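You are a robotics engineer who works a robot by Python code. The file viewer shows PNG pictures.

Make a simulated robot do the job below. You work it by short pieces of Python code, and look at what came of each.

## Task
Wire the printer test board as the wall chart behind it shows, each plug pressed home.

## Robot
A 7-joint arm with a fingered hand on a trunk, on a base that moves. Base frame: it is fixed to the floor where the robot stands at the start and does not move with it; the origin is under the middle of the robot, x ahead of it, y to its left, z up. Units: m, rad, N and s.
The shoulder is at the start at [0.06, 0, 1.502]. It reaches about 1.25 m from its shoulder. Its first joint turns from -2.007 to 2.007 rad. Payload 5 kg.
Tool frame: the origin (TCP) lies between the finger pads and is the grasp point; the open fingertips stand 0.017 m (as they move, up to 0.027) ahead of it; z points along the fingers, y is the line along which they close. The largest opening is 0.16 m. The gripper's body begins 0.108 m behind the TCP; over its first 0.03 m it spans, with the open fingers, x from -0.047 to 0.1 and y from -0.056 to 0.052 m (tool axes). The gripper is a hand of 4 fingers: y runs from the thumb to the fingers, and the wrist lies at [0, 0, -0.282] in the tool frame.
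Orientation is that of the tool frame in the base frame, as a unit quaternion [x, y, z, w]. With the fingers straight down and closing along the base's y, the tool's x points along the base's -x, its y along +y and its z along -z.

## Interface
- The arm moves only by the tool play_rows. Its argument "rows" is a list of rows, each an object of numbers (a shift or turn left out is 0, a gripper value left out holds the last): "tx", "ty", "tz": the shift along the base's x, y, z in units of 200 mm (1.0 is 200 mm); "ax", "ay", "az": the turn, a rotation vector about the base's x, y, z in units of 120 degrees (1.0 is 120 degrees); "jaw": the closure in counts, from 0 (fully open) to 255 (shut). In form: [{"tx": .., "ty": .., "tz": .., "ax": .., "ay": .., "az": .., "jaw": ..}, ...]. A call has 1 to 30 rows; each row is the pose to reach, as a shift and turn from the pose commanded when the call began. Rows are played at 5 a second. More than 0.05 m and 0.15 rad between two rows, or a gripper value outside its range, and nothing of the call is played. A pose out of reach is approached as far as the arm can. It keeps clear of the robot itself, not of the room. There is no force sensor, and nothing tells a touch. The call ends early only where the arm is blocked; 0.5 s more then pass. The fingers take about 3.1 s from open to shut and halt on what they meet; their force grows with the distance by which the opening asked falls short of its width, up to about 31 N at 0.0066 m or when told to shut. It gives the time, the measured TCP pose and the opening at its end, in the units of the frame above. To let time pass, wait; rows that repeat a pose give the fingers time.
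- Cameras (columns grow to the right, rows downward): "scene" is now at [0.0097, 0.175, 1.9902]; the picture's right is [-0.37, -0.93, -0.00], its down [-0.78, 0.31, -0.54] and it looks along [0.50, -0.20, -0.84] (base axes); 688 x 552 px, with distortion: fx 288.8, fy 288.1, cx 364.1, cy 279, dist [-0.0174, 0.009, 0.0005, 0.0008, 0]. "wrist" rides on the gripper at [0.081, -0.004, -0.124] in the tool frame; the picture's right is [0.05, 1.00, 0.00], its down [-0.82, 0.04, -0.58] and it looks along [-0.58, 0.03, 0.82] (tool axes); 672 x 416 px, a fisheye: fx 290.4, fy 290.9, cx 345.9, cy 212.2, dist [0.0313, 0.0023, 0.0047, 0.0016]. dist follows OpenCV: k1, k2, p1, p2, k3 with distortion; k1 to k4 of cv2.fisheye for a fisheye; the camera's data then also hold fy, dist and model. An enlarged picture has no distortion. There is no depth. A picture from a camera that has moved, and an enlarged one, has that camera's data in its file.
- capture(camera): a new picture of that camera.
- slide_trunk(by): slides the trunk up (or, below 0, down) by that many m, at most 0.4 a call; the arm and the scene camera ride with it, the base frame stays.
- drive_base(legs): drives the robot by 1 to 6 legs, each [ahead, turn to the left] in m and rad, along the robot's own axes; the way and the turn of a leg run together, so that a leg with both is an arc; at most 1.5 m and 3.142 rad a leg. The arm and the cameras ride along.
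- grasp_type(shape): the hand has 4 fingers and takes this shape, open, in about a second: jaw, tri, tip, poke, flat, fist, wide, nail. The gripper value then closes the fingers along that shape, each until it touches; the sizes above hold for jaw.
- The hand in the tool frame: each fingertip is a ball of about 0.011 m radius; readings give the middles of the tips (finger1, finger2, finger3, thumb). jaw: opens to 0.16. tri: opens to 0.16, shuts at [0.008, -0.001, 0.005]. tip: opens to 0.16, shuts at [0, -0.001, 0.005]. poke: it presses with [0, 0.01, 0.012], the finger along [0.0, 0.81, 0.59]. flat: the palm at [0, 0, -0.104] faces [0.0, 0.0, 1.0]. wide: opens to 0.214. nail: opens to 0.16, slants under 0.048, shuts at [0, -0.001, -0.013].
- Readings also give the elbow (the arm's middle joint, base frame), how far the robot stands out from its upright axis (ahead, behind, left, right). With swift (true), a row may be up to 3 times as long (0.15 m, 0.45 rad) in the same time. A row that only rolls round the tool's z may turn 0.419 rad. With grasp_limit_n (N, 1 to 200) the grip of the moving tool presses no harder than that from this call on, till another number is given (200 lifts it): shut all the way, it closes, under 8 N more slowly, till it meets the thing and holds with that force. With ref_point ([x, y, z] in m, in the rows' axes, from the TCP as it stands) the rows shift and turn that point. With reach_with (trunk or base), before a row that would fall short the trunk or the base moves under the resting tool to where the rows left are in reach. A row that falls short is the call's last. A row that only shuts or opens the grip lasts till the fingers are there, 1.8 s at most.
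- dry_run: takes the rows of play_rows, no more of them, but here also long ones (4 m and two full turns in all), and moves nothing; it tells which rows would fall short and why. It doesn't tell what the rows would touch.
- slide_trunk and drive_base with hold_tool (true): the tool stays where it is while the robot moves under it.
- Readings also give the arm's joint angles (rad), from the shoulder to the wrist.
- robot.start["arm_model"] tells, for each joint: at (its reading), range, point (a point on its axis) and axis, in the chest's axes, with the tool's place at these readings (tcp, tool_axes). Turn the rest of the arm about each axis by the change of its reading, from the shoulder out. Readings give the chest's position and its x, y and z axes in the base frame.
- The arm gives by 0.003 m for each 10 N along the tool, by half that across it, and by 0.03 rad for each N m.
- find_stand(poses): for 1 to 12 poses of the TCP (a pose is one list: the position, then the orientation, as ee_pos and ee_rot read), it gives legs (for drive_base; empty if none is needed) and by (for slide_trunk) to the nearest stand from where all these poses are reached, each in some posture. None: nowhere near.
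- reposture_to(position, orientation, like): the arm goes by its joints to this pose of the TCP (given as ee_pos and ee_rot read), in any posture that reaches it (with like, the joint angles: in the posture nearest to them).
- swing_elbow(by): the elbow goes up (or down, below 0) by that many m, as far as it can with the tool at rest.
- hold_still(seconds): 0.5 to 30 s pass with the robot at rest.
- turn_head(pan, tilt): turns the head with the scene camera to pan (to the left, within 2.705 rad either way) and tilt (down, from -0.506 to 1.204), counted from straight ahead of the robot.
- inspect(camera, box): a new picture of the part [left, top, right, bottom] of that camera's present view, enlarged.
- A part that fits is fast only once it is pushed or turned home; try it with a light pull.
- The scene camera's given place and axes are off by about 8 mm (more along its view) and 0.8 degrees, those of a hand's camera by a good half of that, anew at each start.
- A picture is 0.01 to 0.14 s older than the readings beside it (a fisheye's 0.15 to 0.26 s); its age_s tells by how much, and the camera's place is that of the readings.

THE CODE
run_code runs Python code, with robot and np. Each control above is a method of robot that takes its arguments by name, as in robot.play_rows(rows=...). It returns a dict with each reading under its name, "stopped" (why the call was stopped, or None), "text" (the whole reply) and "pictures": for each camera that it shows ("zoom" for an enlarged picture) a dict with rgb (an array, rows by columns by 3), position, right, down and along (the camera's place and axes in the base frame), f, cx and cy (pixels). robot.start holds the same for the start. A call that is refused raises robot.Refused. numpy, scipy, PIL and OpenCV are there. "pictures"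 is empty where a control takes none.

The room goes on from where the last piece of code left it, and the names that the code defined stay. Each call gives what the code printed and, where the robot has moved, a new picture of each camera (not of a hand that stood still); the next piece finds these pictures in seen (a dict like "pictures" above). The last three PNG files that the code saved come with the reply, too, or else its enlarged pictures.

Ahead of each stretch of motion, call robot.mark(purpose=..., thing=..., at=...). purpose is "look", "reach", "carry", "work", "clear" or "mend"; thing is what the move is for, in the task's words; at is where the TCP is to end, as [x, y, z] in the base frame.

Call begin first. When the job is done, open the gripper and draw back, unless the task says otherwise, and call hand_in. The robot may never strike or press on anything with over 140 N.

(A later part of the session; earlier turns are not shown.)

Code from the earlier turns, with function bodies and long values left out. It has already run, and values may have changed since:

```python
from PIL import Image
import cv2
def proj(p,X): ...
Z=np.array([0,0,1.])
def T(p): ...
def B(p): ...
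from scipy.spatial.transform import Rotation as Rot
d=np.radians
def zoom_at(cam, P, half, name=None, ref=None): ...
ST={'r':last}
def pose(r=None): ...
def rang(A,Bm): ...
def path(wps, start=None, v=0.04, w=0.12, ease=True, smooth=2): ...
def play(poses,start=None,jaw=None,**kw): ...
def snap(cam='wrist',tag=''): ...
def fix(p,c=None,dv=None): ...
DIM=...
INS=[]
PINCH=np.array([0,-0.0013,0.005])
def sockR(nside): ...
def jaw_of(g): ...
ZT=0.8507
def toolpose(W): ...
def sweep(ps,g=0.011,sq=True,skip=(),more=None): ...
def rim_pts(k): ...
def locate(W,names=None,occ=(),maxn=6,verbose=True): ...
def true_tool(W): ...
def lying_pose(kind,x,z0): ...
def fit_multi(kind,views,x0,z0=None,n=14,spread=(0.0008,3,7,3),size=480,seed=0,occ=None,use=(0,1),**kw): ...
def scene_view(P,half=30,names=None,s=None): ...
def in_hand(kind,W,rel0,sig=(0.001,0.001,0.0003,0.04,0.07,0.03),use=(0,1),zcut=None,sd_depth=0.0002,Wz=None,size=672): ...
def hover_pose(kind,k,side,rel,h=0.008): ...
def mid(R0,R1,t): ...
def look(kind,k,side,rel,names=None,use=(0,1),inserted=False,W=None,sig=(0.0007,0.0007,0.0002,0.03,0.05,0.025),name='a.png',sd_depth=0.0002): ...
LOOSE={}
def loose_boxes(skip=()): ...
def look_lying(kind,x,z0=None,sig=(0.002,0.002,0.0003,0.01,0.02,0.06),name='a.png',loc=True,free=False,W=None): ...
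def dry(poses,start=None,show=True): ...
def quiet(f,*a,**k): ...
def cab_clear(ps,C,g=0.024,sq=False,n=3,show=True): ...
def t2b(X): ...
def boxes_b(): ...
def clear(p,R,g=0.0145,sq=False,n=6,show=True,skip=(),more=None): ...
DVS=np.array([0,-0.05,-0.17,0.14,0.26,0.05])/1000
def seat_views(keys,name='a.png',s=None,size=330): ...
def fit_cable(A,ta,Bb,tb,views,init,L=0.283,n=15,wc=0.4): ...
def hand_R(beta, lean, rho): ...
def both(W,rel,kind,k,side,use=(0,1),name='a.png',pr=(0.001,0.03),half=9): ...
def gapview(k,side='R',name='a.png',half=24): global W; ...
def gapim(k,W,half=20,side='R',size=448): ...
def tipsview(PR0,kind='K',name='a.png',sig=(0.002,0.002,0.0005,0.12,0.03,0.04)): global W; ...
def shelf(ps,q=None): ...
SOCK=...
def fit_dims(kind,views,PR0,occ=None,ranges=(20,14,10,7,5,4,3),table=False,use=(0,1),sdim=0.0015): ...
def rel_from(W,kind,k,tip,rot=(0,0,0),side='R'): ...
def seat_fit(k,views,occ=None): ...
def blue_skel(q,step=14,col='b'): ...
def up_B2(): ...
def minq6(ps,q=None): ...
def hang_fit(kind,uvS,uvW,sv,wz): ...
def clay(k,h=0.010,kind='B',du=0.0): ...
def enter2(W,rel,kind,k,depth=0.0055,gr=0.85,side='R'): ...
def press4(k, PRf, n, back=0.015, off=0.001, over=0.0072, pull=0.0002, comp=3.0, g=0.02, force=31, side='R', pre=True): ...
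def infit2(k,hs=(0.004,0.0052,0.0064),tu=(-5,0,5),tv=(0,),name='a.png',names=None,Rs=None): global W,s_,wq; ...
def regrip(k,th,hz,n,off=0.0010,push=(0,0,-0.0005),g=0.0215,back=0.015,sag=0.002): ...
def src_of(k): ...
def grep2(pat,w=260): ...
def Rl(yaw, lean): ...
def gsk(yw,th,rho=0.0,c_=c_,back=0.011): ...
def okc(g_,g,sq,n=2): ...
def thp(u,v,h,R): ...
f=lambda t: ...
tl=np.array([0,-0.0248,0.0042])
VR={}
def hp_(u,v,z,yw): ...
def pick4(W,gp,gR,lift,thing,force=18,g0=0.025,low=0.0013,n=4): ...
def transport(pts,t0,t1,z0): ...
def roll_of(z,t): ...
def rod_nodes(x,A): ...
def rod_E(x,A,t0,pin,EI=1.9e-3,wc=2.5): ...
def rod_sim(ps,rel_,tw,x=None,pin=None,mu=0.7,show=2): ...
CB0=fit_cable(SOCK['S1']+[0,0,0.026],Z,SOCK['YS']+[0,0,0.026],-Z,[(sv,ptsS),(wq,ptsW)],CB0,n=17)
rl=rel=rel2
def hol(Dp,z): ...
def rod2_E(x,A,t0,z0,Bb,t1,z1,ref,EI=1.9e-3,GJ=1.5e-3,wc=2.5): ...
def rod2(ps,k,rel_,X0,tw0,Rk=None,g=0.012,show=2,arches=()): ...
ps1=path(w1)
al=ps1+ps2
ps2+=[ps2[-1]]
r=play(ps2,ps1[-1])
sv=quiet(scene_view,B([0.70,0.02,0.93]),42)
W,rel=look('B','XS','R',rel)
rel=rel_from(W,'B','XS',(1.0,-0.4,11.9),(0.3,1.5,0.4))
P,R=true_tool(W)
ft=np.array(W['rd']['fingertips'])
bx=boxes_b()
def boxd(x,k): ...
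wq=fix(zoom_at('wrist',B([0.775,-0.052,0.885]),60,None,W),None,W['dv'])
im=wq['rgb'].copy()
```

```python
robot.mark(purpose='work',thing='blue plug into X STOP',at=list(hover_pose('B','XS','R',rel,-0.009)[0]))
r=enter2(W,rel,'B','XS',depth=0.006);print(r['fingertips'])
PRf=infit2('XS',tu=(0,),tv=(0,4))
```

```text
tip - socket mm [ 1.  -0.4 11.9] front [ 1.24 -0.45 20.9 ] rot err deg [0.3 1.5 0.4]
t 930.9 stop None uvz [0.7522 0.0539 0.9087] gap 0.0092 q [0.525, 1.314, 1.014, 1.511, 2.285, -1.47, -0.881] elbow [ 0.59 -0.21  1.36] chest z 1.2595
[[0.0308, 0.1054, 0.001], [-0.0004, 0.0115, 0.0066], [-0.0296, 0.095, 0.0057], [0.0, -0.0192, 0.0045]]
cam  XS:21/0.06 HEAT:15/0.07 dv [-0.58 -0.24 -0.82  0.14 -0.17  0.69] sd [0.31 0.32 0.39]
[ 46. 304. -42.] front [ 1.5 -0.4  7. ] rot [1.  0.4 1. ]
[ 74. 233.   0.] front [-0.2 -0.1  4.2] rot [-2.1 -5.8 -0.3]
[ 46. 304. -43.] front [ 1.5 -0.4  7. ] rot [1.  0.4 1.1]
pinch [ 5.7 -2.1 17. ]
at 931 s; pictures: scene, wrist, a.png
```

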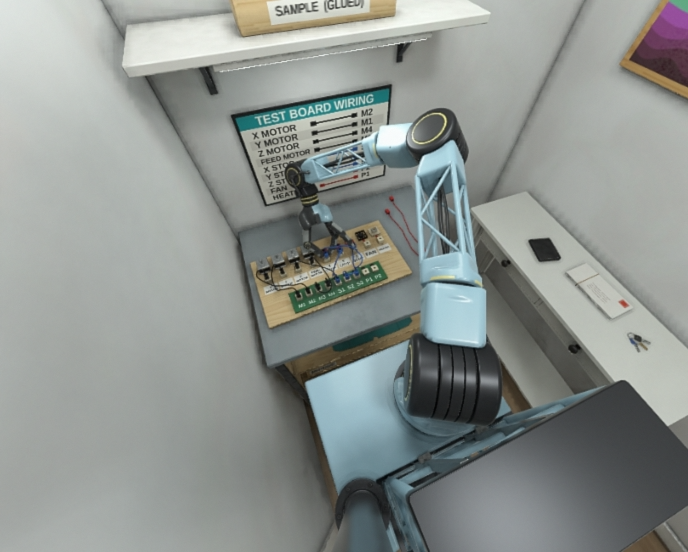

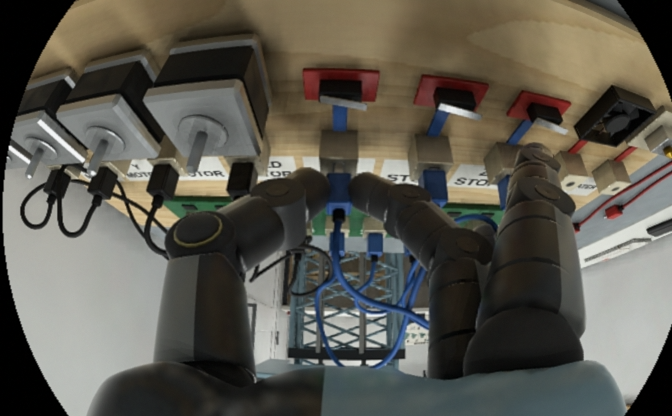

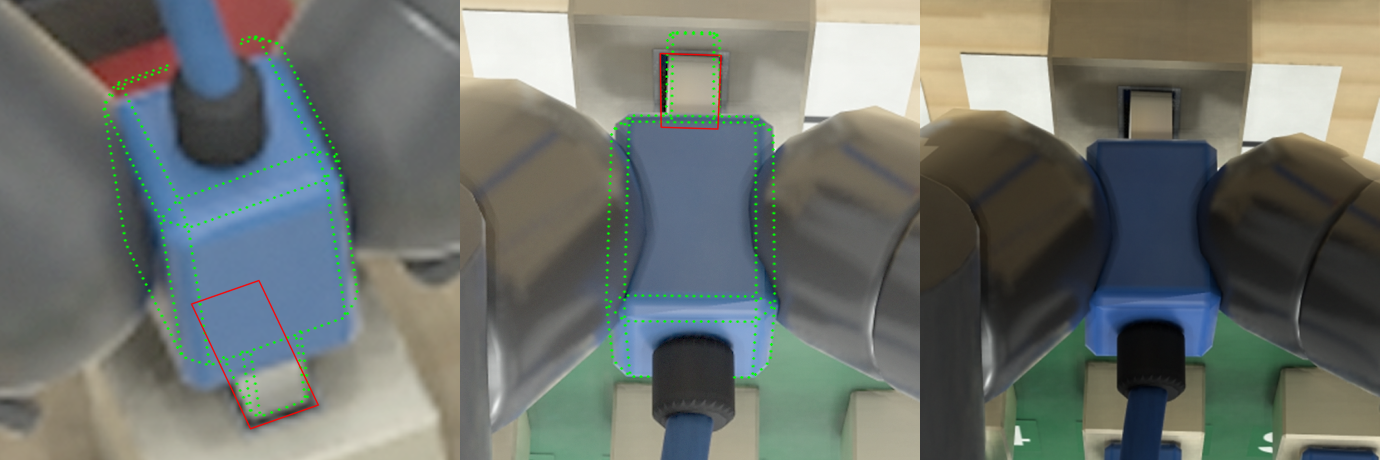

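```python
nB=sockR('R')[:,1];print(T(nB))
r=regrip('XS',29,0.005,nB,push=(-0.0012,0,-0.0015),g=0.0205,sag=0.0022);print(r['fingertips'])
PRf=infit2('XS',tu=(-3,3),tv=(-4,0,4))
```

```text
[0.9994 0.0347 0.    ]
t 932.6 stop None uvz [0.7461 0.0564 0.913 ] gap 0.0218 q [0.553, 1.288, 1.03, 1.578, 2.26, -1.412, -0.867] elbow [ 0.58 -0.22  1.37] chest z 1.2595
 err mm [-1.4  0.7 -1. ] rot [ 0.0031 -0.009  -0.0025]
[[0.0305, 0.1256, -0.0142], [-0.0006, 0.0211, 0.006], [-0.0301, 0.1246, -0.016], [0.0005, -0.0223, 0.0039]]
cam  XS:17/0.04 HEAT:8/0.07 dv [ 1.34 -0.12 -0.3   0.09  0.98 -0.22] sd [0.3  0.33 0.4 ]
[265. 861.  -1.] front [-0.7 -0.6  5.3] rot [ 2.5  0.1 -0.2]
[244. 874.   0.] front [-0.  -0.5  4.8] rot [ 2.7 -4.4 -0. ]
[249. 837.   0.] front [ 0.1 -0.6  4.9] rot [ 2.6 -5.7 -0.5]
pinch [ 0.4 -0.2 21.2]
at 933 s; pictures: scene, wrist, a.png
```

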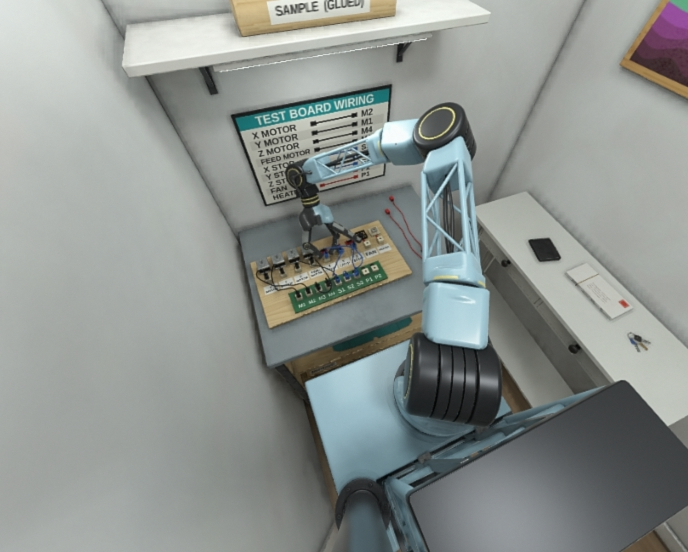

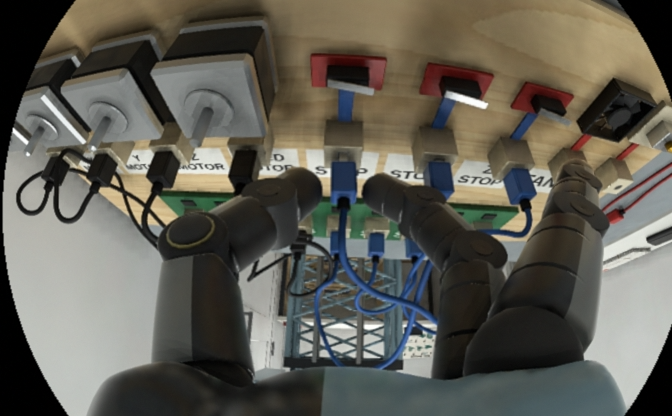

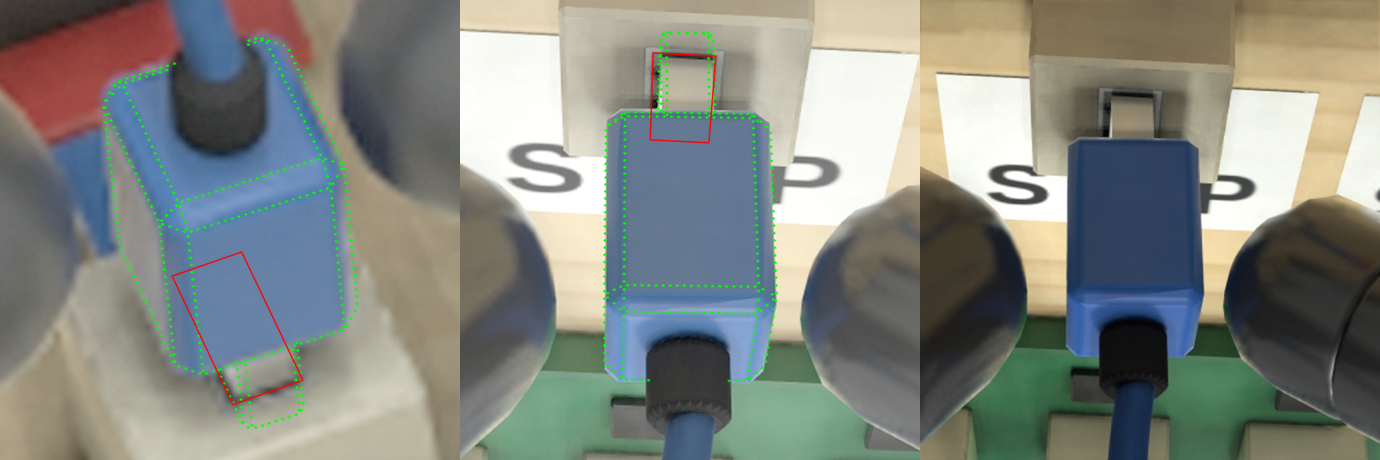

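```python
PRf=(B(SOCK['XS']+[-0.00035,-0.00055,0.00505]),Rot.from_rotvec(B([d(2.6),d(-2),0])).as_matrix()@sockR('R'))
r=press4('XS',PRf,nB,comp=2.0,over=0.0075,pull=0.0008);print(r['fingertips'])
gapview('XS',half=20);seat_views(['FM','XS','YS','ZS'],'b.png')
```

```text
shift [-0.2 -1.  -1.1] rem 5.0 turn [-4.6  1.9  0. ] end pinch [ 1.   0.7 15.8]
t 936.8 stop None uvz [0.7463 0.0565 0.905 ] gap 0.0111 q [0.497, 1.295, 0.993, 1.534, 2.258, -1.466, -0.834] elbow [ 0.6  -0.2   1.37] chest z 1.2594
 err mm [-1.3 -0.2 -2.5] rot [0.0006 0.0036 0.0014]
[[0.03, 0.0964, 0.0037], [-0.0001, 0.0141, 0.0051], [-0.0301, 0.0946, 0.0035], [0.0006, -0.0163, 0.0036]]
cam  XS:15/0.03 HEAT:14/0.10 dv [ 2.76 -1.85  1.4   0.97  0.21  1.18] sd [0.32 0.31 0.42]
now pinch [-0.4 -2.7 12.5] [(-0.1, 'thtip', 'XS'), (4.7, 'f1tip', 'ZS'), (5.6, 'f2tip', 'XS'), (6.2, 'thm', 'bootFM')]
at 937 s; pictures: scene, wrist, a.png, b.png
```

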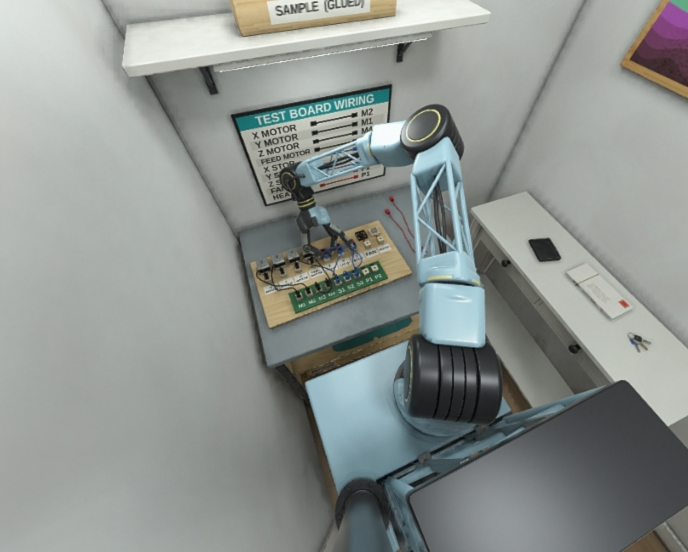

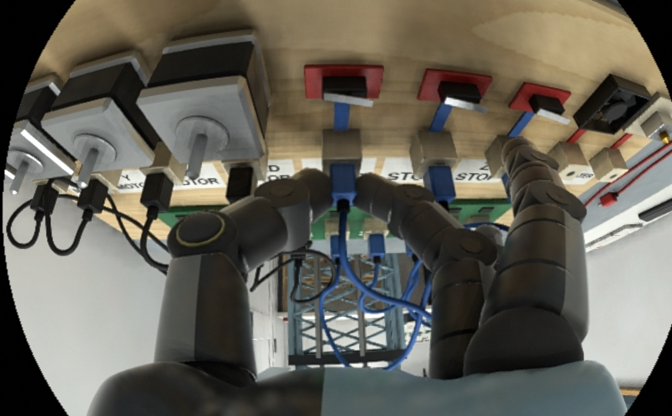

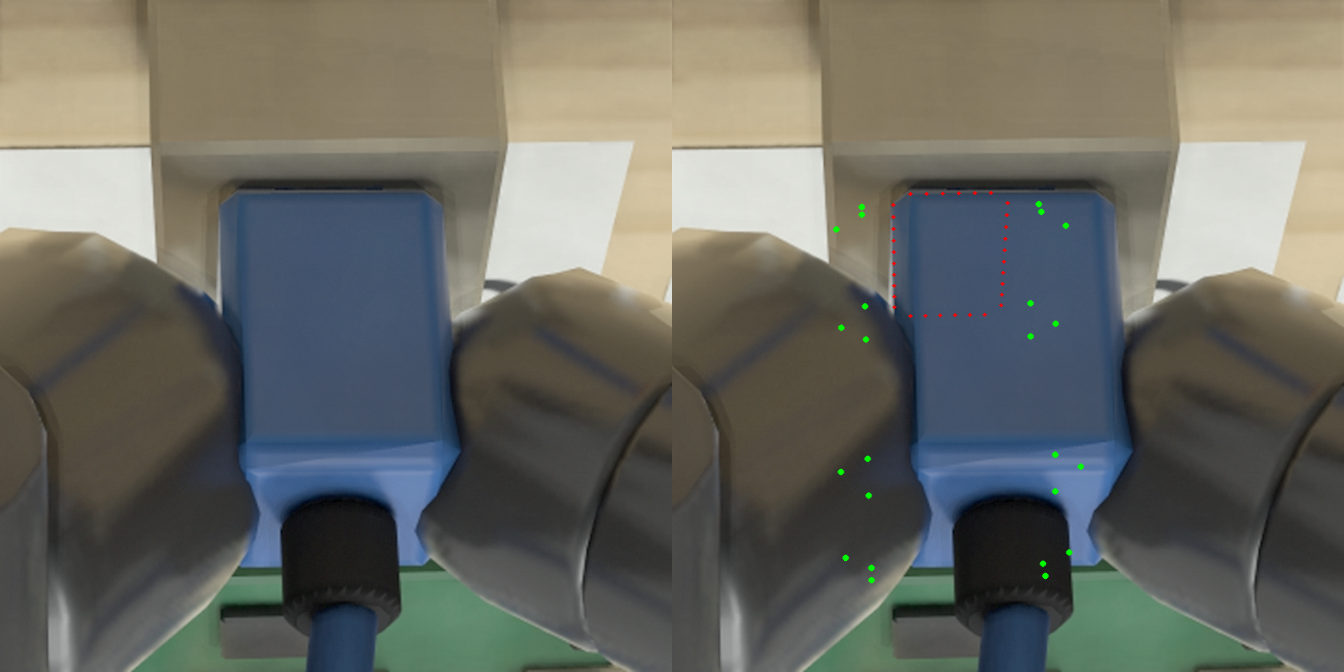

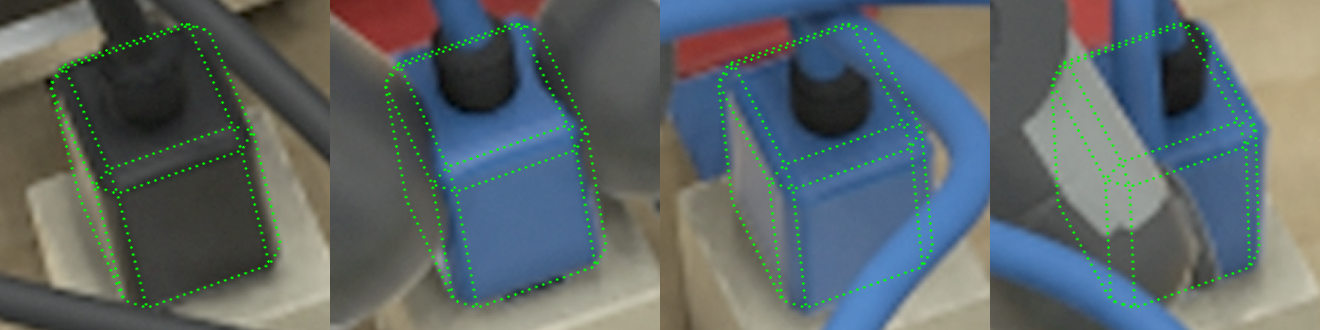

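```python
INS.append('XS');s=snap('scene');sv=quiet(scene_view,B([0.735,-0.02,0.92]),18,None,s);Image.fromarray(sv['rgb']).save('a.png')
W=snap();locate(W);wq=fix(zoom_at('wrist',B([0.745,-0.02,0.915]),75,'b.png',W),None,W['dv'])
P,R=true_tool(W);print('pinch',np.round((T(P+R@PINCH)-SOCK['XS'])*1000,1));clear(P,R,0.012,True,n=8,skip=('XS','plugXS','bootXS'))
```

```text
cam  HEAT:19/0.10 dv [-0.09 -0.86 -0.27  0.52  0.22 -0.7 ] sd [0.83 0.5  0.74]
pinch [ 0.5  0.3 14. ]
   [(5.4, 'thm', 'bootFM'), (6.5, 'thdip', 'plugFM'), (6.6, 'f1tip', 'ZS'), (10.2, 'f1tip', 'plugZS'), (11.0, 'f2dip', 'plugYS'), (12.1, 'f1tip', 'leverZS'), (12.6, 'f2dip', 'bootYS'), (13.3, 'thdip', 'motFM')]
at 937 s; pictures: a.png, b.png
```

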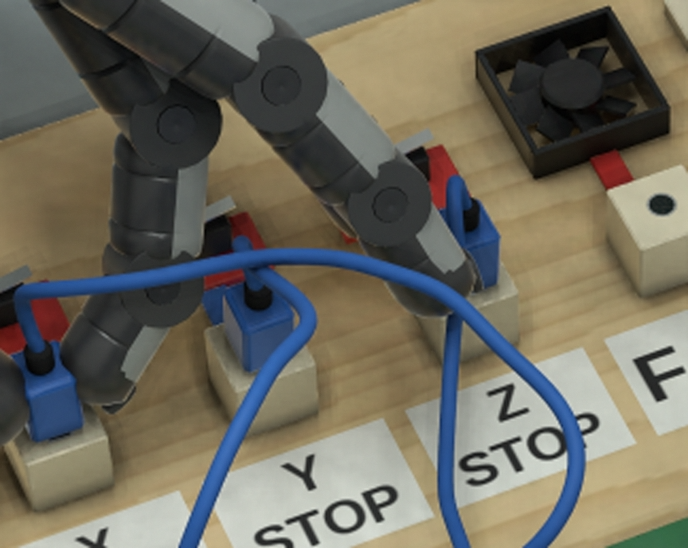

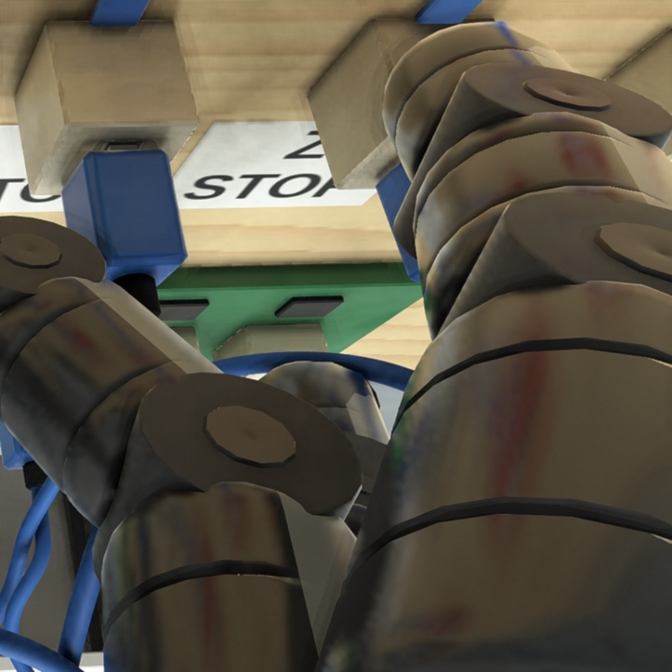

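```python
p0,R0=pose();cmd=ST['cmd'];print(T(cmd[0]-p0)*1000)
bt=-R0[:,2];dist=0.06;up=0.035
f=lambda t:(p0+Z*0.0003+bt*dist*t+(Z*up)*t**1.2,R0)
ps=[(cmd[0]-Z*0.005,cmd[1]),(cmd[0]-Z*0.0072,cmd[1]),(cmd[0]-Z*0.003,cmd[1]),f(0),f(0.03),f(0.15),f(0.4),f(0.7),f(0.92),f(1)]
sweep(ps[5:],0.02,False)
if dry(ps,cmd):
    robot.mark(purpose='clear',thing='blue plug in X STOP',at=list(ps[-1][0]))
    r=play(ps,cmd,[255]*3+[jaw_of(0.0195)]*4+[jaw_of(0.026)]*3)
    W=snap();locate(W);Image.fromarray(np.hstack([gapim(k,W,15,size=340) for k in ('FM','XS','YS','ZS')])).save('a.png')
    sv=quiet(scene_view,B([0.69,-0.01,0.94]),40);wq=fix(W,None,W['dv'])
    Image.fromarray(sv['rgb']).save('b.png');seat_views(['XS','YS','ZS','S3'],'c.png')
    print([p[:2] for p in blue_skel(sv,22) if p[2]<6]);print([p[:2] for p in blue_skel(wq,14) if p[2]<4.5])
```

```text
[1.3003 0.164  2.5329]
  min clearance [((3.8, 'thtip', 'plugXS'), 0), ((14.9, 'f2tip', 'bootXS'), 1), ((38.8, 'thtip', 'bootXS'), 2)]
t 939.9 stop None uvz [0.777  0.0614 0.9919] gap 0.0253 q [0.483, 1.218, 1.051, 1.457, 2.327, -1.588, -0.869] elbow [ 0.59 -0.19  1.41] chest z 1.2594
 err mm [ 0.1 -0.2  0.2] rot [0. 0. 0.]
cam  FAN:26/0.12 HEAT:16/0.08 P1:19/0.09 dv [-0.01  1.3  -1.35 -1.52  0.73  1.57] sd [0.46 0.49 0.3 ]
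[(458, 312), (138, 272), (233, 387), (316, 447), (382, 453), (281, 279), (270, 300), (253, 336), (142, 232), (241, 364), (239, 481), (403, 246), (419, 262), (435, 278), (443, 367), (389, 166), (304, 208), (332, 211), (235, 217), (356, 218), (203, 224), (388, 264), (386, 290), (384, 312), (459, 334), (384, 335), (227, 409), (359, 454), (266, 480), (181, 227), (426, 383), (312, 422), (388, 358), (243, 450), (164, 269), (427, 416), (342, 439)]
[(410, 57), (473, 62), (467, 75), (391, 253), (334, 115), (340, 144), (459, 147), (410, 154), (343, 158), (351, 170), (363, 212), (324, 220), (359, 233), (382, 264), (363, 277), (476, 142), (437, 154), (423, 162), (336, 205), (384, 233), (402, 239), (335, 261), (413, 140), (325, 241), (415, 246), (344, 273)]
at 940 s; pictures: scene, wrist, a.png, b.png, c.png
```

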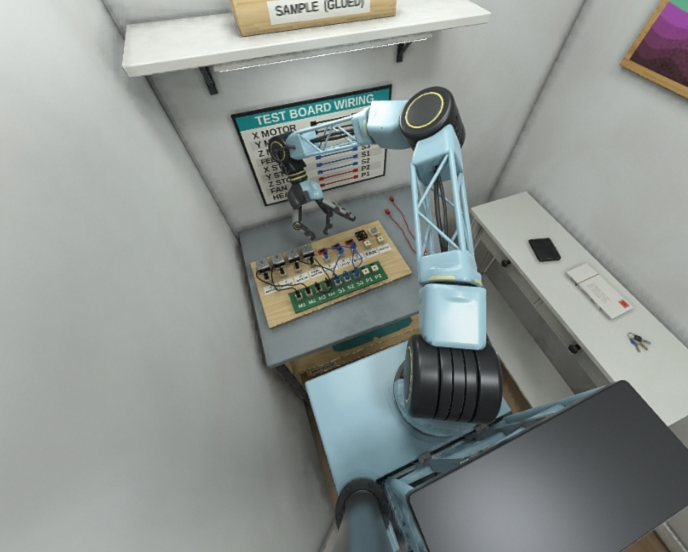

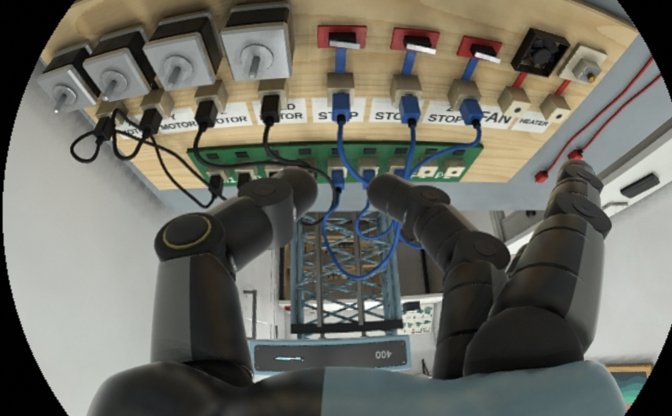

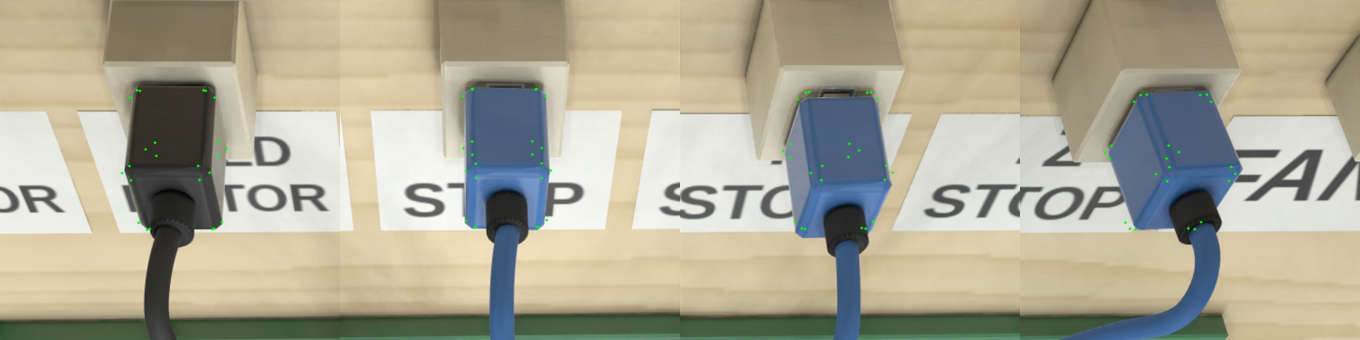

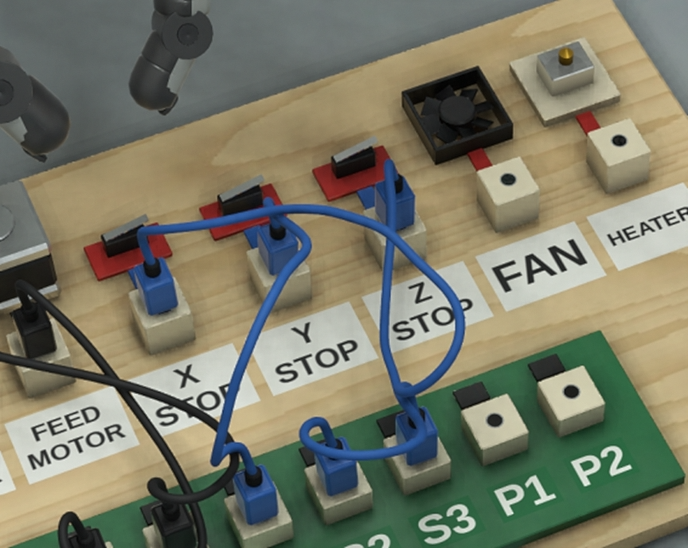

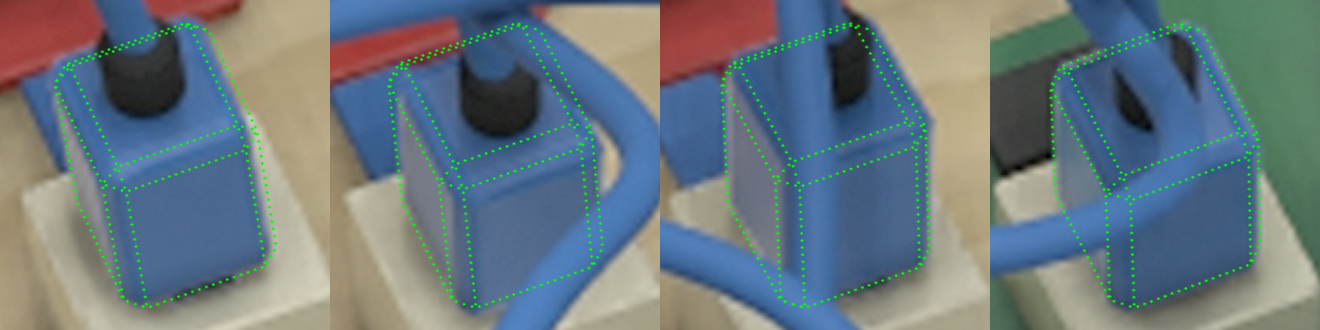

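```python
s=snap('scene');ims=[]
for k in ('ZM','FM','XS','YS','ZS'):
    v_=quiet(scene_view,B(SOCK[k])+Z*0.008,9,None,s);w_=fix(zoom_at('wrist',B(SOCK[k])+Z*0.008,18,None,W),None,W['dv']);x=seat_fit(k,[v_,w_])
    if k in ('XS','YS','ZS'): ims.append(cv2.resize((255*(w_['rgb']/255.)**0.7).astype(np.uint8),(460,460),interpolation=cv2.INTER_AREA))
Image.fromarray(np.hstack(ims)).save('a.png')
ptsS=[(458,312),(142,232),(403,246),(419,262),(435,278),(443,367),(304,208),(332,211),(235,217),(356,218),(203,224),(459,334),(181,227),(426,383),(404,389)]
ptsW=[(340,144),(343,158),(351,170),(384,233),(402,239),(415,246)]
CB3=fit_cable(SOCK['S3']+[0,0,0.026],Z,SOCK['XS']+[0,0,0.026],-Z,[(sv,ptsS),(wq,ptsW)],[SOCK['S3']+[0,0,0.026],(0.625,-0.025,0.945),(0.63,-0.045,0.97),(0.655,-0.035,0.985),(0.685,0.0,0.98),(0.715,0.035,0.962),(0.738,0.055,0.94),SOCK['XS']+[0,0,0.026]],n=17);print(np.round(CB3,3))
```

```text
ZM front [ 0.87 -0.6   0.11] rot [-0.3 -2.   0.9] rms 0.81
FM front [ 1.06 -0.59 -0.38] rot [-1.2 -4.5 -3.2] rms 0.80
XS front [ 1.03 -0.17 -0.03] rot [-0.9 -6.8 -1.3] rms 0.82
YS front [-0.13 -0.1   0.32] rot [ 1.2 -4.3  1.3] rms 0.75
ZS front [1.19 0.57 0.57] rot [ 4.1 -0.3  0.4] rms 0.74
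cost 9.5
[[ 0.63  -0.019  0.913]
 [ 0.63  -0.015  0.931]
 [ 0.621 -0.017  0.946]
 [ 0.615 -0.024  0.961]
 [ 0.616 -0.033  0.976]
 [ 0.628 -0.034  0.989]
 [ 0.643 -0.027  0.995]
 [ 0.659 -0.02   0.997]
 [ 0.674 -0.01   0.996]
 [ 0.686  0.002  0.992]
 [ 0.695  0.016  0.987]
 [ 0.704  0.029  0.979]
 [ 0.714  0.039  0.968]
 [ 0.725  0.047  0.957]
 [ 0.737  0.055  0.947]
 [ 0.744  0.059  0.931]
 [ 0.744  0.057  0.913]]
at 940 s; pictures: a.png
```

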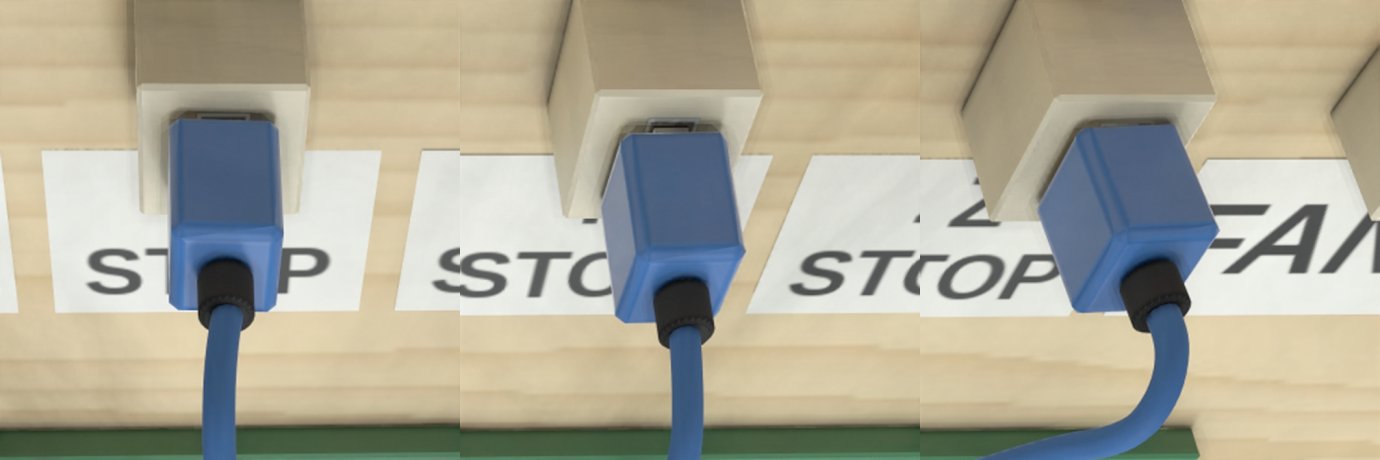

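```python
ims=[];dms=[]
for k in ('R1F','R2F'):
    DIM['R'][4]=DIM['R'][5]=0.006;DIM['R'][3]=0.0095
    dm,PR_,im=fit_dims('R',VR[k],lying_pose('R',LOOSE[k][1],ZT),table=True,sdim=0.001);ims.append(im);dms.append(dm)
s=snap('scene');q=fix(s);sc=[]
for k in ('P1','HEAT'):
    p=quiet(scene_view,B(SOCK[k]),6,None,s);sc.append(cv2.resize(p['rgb'],(400,400)))
Image.fromarray(np.hstack(ims)).save('a.png')
wz=[fix(zoom_at('wrist',B(SOCK[k]),10,None,W),None,W['dv']) for k in ('FAN','P1')];o=[]
for k,p in zip(('FAN','P1'),wz):
    im=p['rgb'].copy()
    for pt in proj(p,rim_pts(k)[0]): cv2.circle(im,tuple((pt*16).astype(int).tolist()),24,(255,0,0),-1,cv2.LINE_AA,4)
    o.append(cv2.resize(im,(400,400),interpolation=cv2.INTER_AREA))
Image.fromarray(np.hstack(sc[:1]+o)).save('b.png')
```

```text
dims [20.59 15.37 13.86  9.66  5.47  6.  ] sd [0.03 0.02 0.08 0.05 0.03 1.  ] rms 0.57 front [ 0.9107 -0.2669  0.8582] ypr [ 3.4 -1.3 -0.8]
dims [20.3  15.17 13.95  9.07  5.56  6.  ] sd [0.07 0.05 0.6  0.04 0.03 1.  ] rms 0.53 front [ 0.9778 -0.3197  0.8589] ypr [-1.4 -3.7 -0.1]
at 940 s; pictures: a.png, b.png
```

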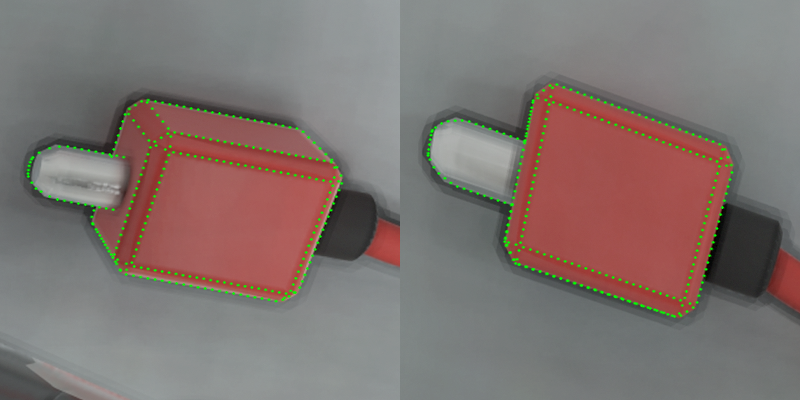

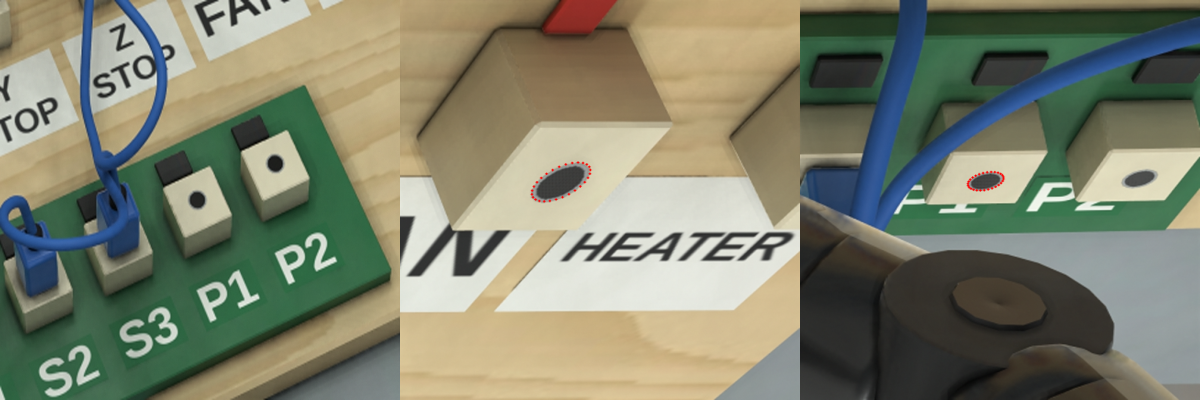

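```python
DIM['R']=np.array([0.020,0.0151,0.0142,0.009,0.0054,0.0054,0.0016,0.0005])
ims=[]
for k in ('R2F','R1F','R2N','R1N'):
    x0=LOOSE[k][1];p=fix(zoom_at('scene',lying_pose('R',x0,ZT)[0],9,None,fix(s)),None,DVS);x_,PR_,im=fit_multi('R',[p],x0,ZT,n=5,size=340);LOOSE[k]=('R',x_);ims.append(im)
Image.fromarray(np.hstack(ims)).save('a.png')
lb=loose_boxes(('R2F',))
for v in (-0.365,-0.375,-0.385):
    for yw in (5,-5,-15):
        g_=gsk(yw,34.5,0,np.array([0.958,v]),0.012);print(v,yw,okc(g_,0.022,False,1),okc(g_,0.012,True,1))
tl=np.array([0,-0.0225,0.004])
def cage(u,v,h,yaw,rho,th=34.5):
    # hand with its thumb tip at (u, v, h over the table)
    R_=hand_R(90+yaw,th-90,rho);return B([u,v,ZT+h])-R_@tl,R_
print(np.degrees(rang(cage(0.9,-0.3,0.014,-5,0)[1],gsk(-5,34.5,0)[1])))
for v,rho in ((-0.295,8),(-0.295,10),(-0.32,8),(-0.335,6),(-0.345,3),(-0.355,1)):
    print(v,rho,okc(cage(0.961,v,0.0145,-3,rho),0.022,False,3))
```

```text
scores [(278, [-2.0, -1.0, -0.0]), (275, [-1.0, -3.0, 2.0]), (270, [-2.0, -2.0, -0.0]), (267, [-2.0, -1.0, -1.0])]
front [ 0.9768 -0.3199  0.8581] yaw,pitch,roll [-2.  -1.  -0.1] lift -0.0
scores [(286, [7.0, -3.0, 3.0]), (284, [5.0, -0.0, 1.0]), (275, [5.0, -1.0, 1.0]), (273, [5.0, -1.0, -1.0])]
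front [ 0.9098 -0.2672  0.8591] yaw,pitch,roll [ 6.7 -3.1  3.4] lift -0.0
scores [(223, [179.0, 2.0, 0.0]), (215, [179.0, 1.0, 1.0]), (208, [178.0, 0.0, 4.0]), (206, [178.0, -0.0, 0.0])]
front [ 0.6405 -0.3098  0.8578] yaw,pitch,roll [179.4   2.    0.3] lift 0.0
scores []
Traceback (most recent call last):
  File "code632", line 4, in <module>
    x0=LOOSE[k][1];p=fix(zoom_at('scene',lying_pose('R',x0,ZT)[0],9,None,fix(s)),None,DVS);x_,PR_,im=fit_multi('R',[p],x0,ZT,n=5,size=340);LOOSE[k]=('R',x_);ims.append(im)
                                                                                                     ~~~~~~~~~^^^^^^^^^^^^^^^^^^^^^^^^^^^^
  File "code61", line 32, in fit_multi
    sc,x,PR,rms=res[0];print('front',T(PR[0]),'yaw,pitch,roll',np.round(np.degrees(x[3:]),1),'lift',round(x[2]*1000,2))
                ~~~^^^
IndexError: list index out of range
at 940 s; pictures: 3737_zoom.png, 3738_zoom.png, 3739_zoom.png
```

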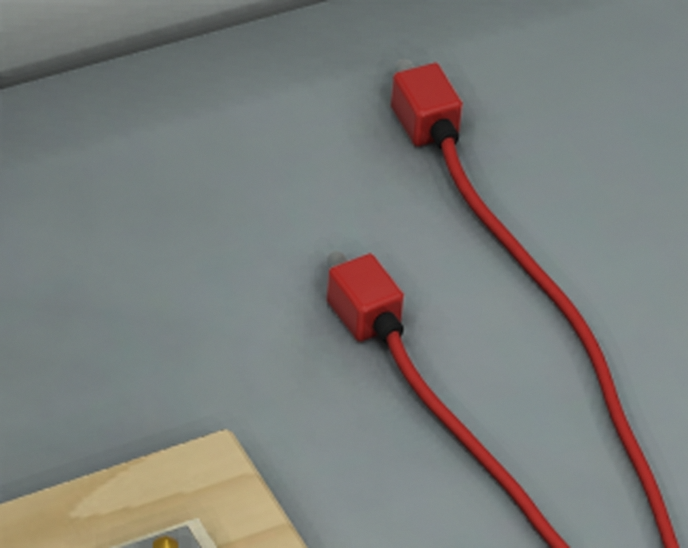

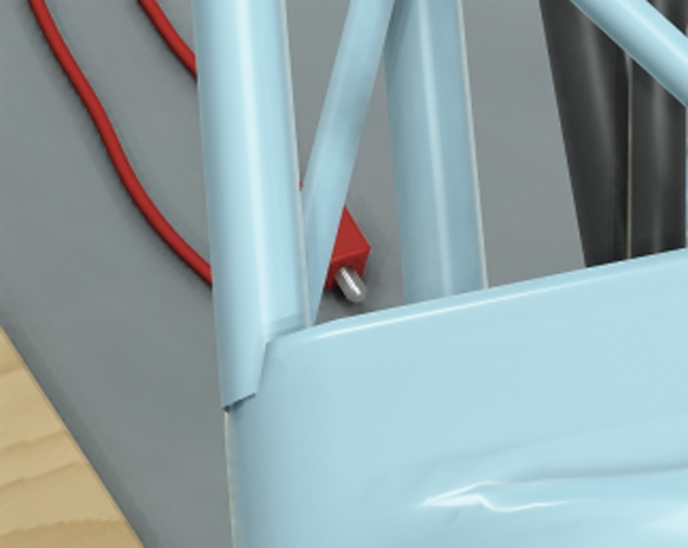

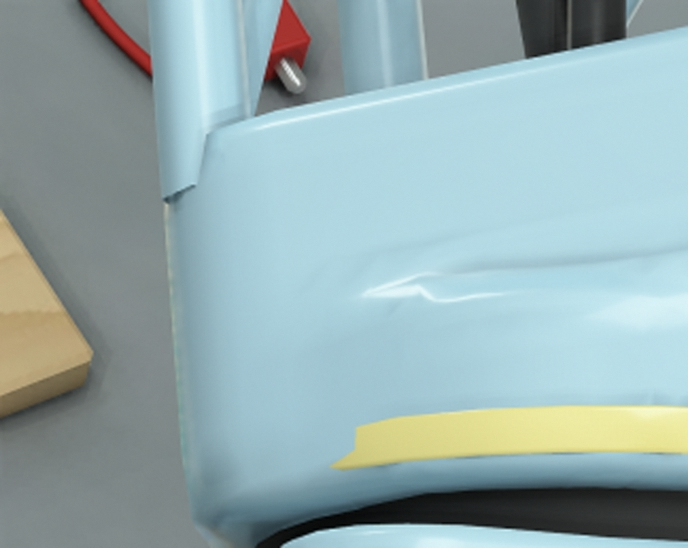

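```python
for k in ('R2F','R1F','R2N'): LOOSE[k][1][4:]=0
lb=loose_boxes(('R2F',))
for v in (-0.365,-0.375,-0.385):
    for yw in (5,-5,-15):
        g_=gsk(yw,34.5,0,np.array([0.958,v]),0.012);print(v,yw,okc(g_,0.022,False,1),okc(g_,0.012,True,1))
tl=np.array([0,-0.0225,0.004])
def cage(u,v,h,yaw,rho,th=34.5):
    # hand with its thumb tip at (u, v, h over the table)
    R_=hand_R(90+yaw,th-90,rho);return B([u,v,ZT+h])-R_@tl,R_
print(np.degrees(rang(cage(0.9,-0.3,0.014,-5,0)[1],gsk(-5,34.5,0)[1])))
for v,rho in ((-0.295,8),(-0.295,10),(-0.32,8),(-0.335,6),(-0.345,3),(-0.355,1)):
    print(v,rho,okc(cage(0.961,v,0.0145,-3,rho),0.022,False,3))
```

```text
-0.365 5 [(5.9, 'f3pip', 'table')] [(0.4, 'f3m', 'table')]
-0.365 -5 [(5.8, 'f3pip', 'table')] [(-4.9, 'f3dip', 'table')]
-0.365 -15 [(0.3, 'f3m', 'table')] [(-14.1, 'f3dip', 'table')]
-0.375 5 [(9.0, 'f3pip', 'table')] [(9.1, 'f3m', 'table')]
-0.375 -5 [(5.8, 'f3pip', 'table')] [(1.8, 'f3m', 'table')]
-0.375 -15 [(4.9, 'f3m', 'table')] [(-4.5, 'f3m', 'table')]
-0.385 5 [(15.1, 'f3pip', 'table')] [(16.5, 'f3pip', 'table')]
-0.385 -5 [(7.7, 'f3pip', 'table')] [(8.7, 'f3pip', 'table')]
-0.385 -15 [(5.8, 'f3pip', 'table')] [(1.3, 'f3m', 'table')]
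1.940966359575239e-15
-0.295 8 [(7.3, 'thpip', 'R1F'), (10.2, 'f3tip', 'table'), (11.5, 'thpip', 'R1Fb')]
-0.295 10 [(6.3, 'thpip', 'R1F'), (10.5, 'thpip', 'R1Fb'), (14.8, 'f3dip', 'table')]
-0.32 8 [(6.3, 'thpip', 'R1F'), (10.4, 'thpip', 'R1Fb'), (10.8, 'f3dip', 'table')]
-0.335 6 [(13.0, 'thpip', 'R1F'), (14.8, 'f3dip', 'table'), (19.6, 'thpip', 'R1Fb')]
-0.345 3 [(12.3, 'f3pip', 'table'), (21.9, 'thpip', 'R1F'), (29.1, 'thpip', 'R1Fb')]
-0.355 1 [(9.2, 'f3pip', 'table'), (31.2, 'thpip', 'R1F'), (38.6, 'thpip', 'R1Fb')]
at 940 s; pictures: none, as the robot has not moved
```

```python
hv=cage(0.9615,-0.294,0.036,-3,8);p0,R0=pose()
w=[(B([0.79,-0.03,1.025]),mid(R0,hv[1],0.2)),(B([0.845,-0.20,1.005]),mid(R0,hv[1],0.55)),(B([0.925,-0.305,0.94]),mid(R0,hv[1],0.9)),hv]
ps=path(w,v=0.042,w=0.135);ps+=[ps[-1]];print(len(ps));sweep(ps,0.026,False,more=loose_boxes())
for C_ in (CB0,CB3): cab_clear(ps,C_,0.026,False,1)
Q=minq6(ps);print(Q[:,5].max(),np.round(Q[-1],2));shelf(ps)
if dry(ps) and Q[:,5].max()<-0.3:
    robot.mark(purpose='reach',thing='red lead, plug for P1',at=list(cage(0.9615,-0.296,0.014,-3,8)[0]))
    r=play(ps,None,jaw_of(0.024));print(r['fingertips'])
    W,xR,PRR=look_lying('R',LOOSE['R2F'][1],sig=(0.0015,0.0015,0.0003,0.02,0.02,0.03),loc=False)
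    P,R=toolpose(W);print('thumb',T(P+R@np.array(W['rd']['fingertips'][3]))-[0,0,ZT])
else: print(np.round(Q[::2],2))
```

```text
15
  min clearance [((17.4, 'thtip', 'R2F'), 13), ((17.4, 'thtip', 'R2F'), 14), ((26.7, 'thtip', 'R2F'), 12)]
  cable [(np.float64(53.9), 0, 'f2tip', [0.727, 0.006, 0.955])]
  cable [(np.float64(49.2), 0, 'thtip', [0.737, 0.055, 0.947])]
-0.6305854335102612 [ 1.26  1.59  1.16  1.77  0.37 -0.63 -0.31  0.  ]
  shelf (with 5 cm for brackets) 0.034  left wall 0.242
t 943.5 stop None uvz [ 0.9557 -0.3192  0.8891] gap 0.0242 q [1.173, 1.415, 0.981, 1.772, 0.244, -0.56, 0.035] elbow [ 0.38 -0.44  1.31] chest z 1.2569
 err mm [-1.4 -3.5 -3. ] rot [0.0007 0.0065 0.0055]
[[0.03, 0.1252, -0.0152], [0.001, 0.0232, 0.0077], [-0.0301, 0.1228, -0.0133], [0.0004, -0.0252, 0.004]]
search 0.79 (next -) [-3.2 -1.2  0.3 -4.3 -7.   7. ]
search 0.82 (next -) [-0.  -0.   0.2  1.   3.7  0.2]
plug front [ 0.974  -0.3188  0.8559] yaw,pitch,roll [-1.6 -0.2 -0.2] lift mm -2.0
thumb [ 0.9591 -0.293   0.0329]
at 943 s; pictures: scene, wrist, a.png
```

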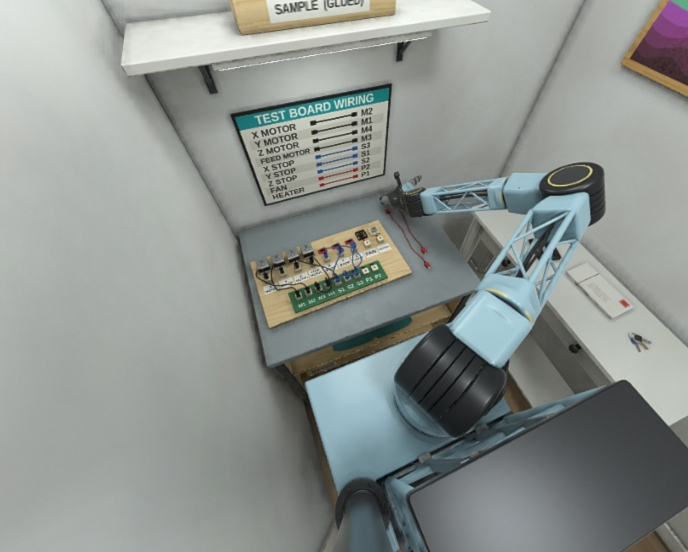

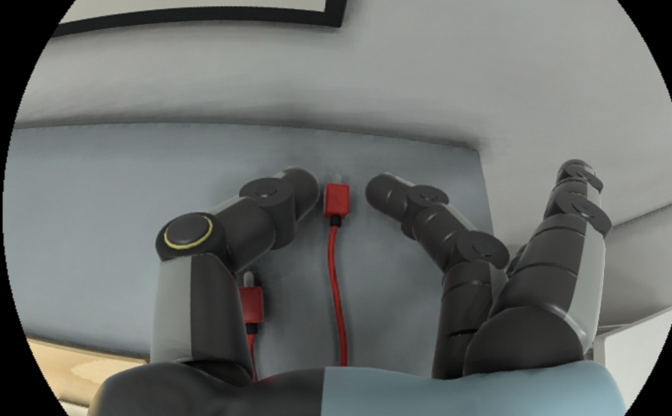

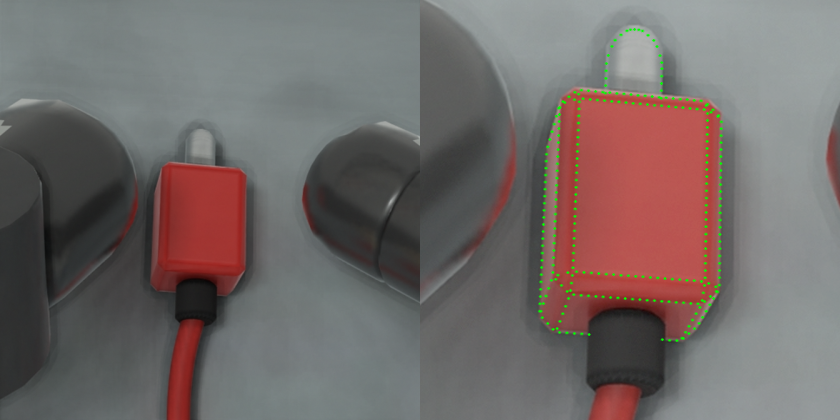

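```python
P,R=toolpose(W);st=(P+(lying_pose('R',LOOSE['R2F'][1],ZT)[0]-PRR[0]),R);print(T(st[0]-ST['cmd'][0])*1000)
seq=[(0.9612,-0.2955,0.026,-3,8),(0.961,-0.297,0.017,-3,8),(0.961,-0.301,0.015,-3,8),(0.960,-0.313,0.015,-3,8),(0.9585,-0.329,0.015,-3.5,6.5),(0.957,-0.345,0.015,-4,3.5),(0.9555,-0.359,0.015,-4.5,1),(0.955,-0.3665,0.015,-5,0),(0.955,-0.3665,0.015,-5,0)]
ps=[cage(*a) for a in seq];print([okc(q_,0.021,False,1)[0] for q_ in ps])
if dry(ps,st):
    robot.mark(purpose='work',thing='red plug: slide it to the table edge for a low pinch',at=list(ps[-1][0]))
    r=play(ps,st,jaw_of(0.021));print(r['fingertips'])
    PRf=tipsview(lying_pose('R',np.array([0.968,-0.389,0,d(-10),0,0]),ZT),'R',sig=(0.003,0.003,0.0005,0.15,0.03,0.04))
```

```text
[ 0.1891 -2.8675 -1.1473]
[(17.9, 'thpip', 'R1F'), (9.1, 'thpip', 'R1F'), (6.8, 'thpip', 'R1F'), (6.4, 'thpip', 'R1F'), (9.4, 'thpip', 'R1F'), (13.6, 'f3pip', 'table'), (10.0, 'f3pip', 'table'), (10.8, 'f3pip', 'table'), (10.8, 'f3pip', 'table')]
t 945.5 stop None uvz [ 0.9482 -0.3861  0.8674] gap 0.021 q [1.257, 1.478, 0.991, 1.663, 0.223, -0.38, 0.091] elbow [ 0.34 -0.46  1.28] chest z 1.2569
 err mm [-1.6  2.6 -0.6] rot [ 0.0024 -0.0001 -0.0097]
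[[0.0304, 0.1248, -0.0147], [-0.0006, 0.0212, 0.0069], [-0.0293, 0.1224, -0.0129], [0.0007, -0.0226, 0.0033]]
search 0.34 (next 0.31) [ -5.8   1.2   0.2 333.4 -21.5 -47. ]
606 front [ 0.9624 -0.3884  0.8577] ypr [-14.6  -2.5  17.1] thumb,f2 in plug [[-15.7, 21.2, 3.2], [-6.7, -20.9, 12.4]]
571 front [ 0.9635 -0.3883  0.8553] ypr [-14.3   0.1  17.3] thumb,f2 in plug [[-17.0, 21.4, 4.8], [-8.1, -20.5, 14.6]]
565 front [ 0.9627 -0.388   0.8569] ypr [-13.6  -0.4  18.7] thumb,f2 in plug [[-15.9, 21.2, 2.8], [-7.6, -20.6, 13.5]]
at 946 s; pictures: scene, wrist, a.png
```

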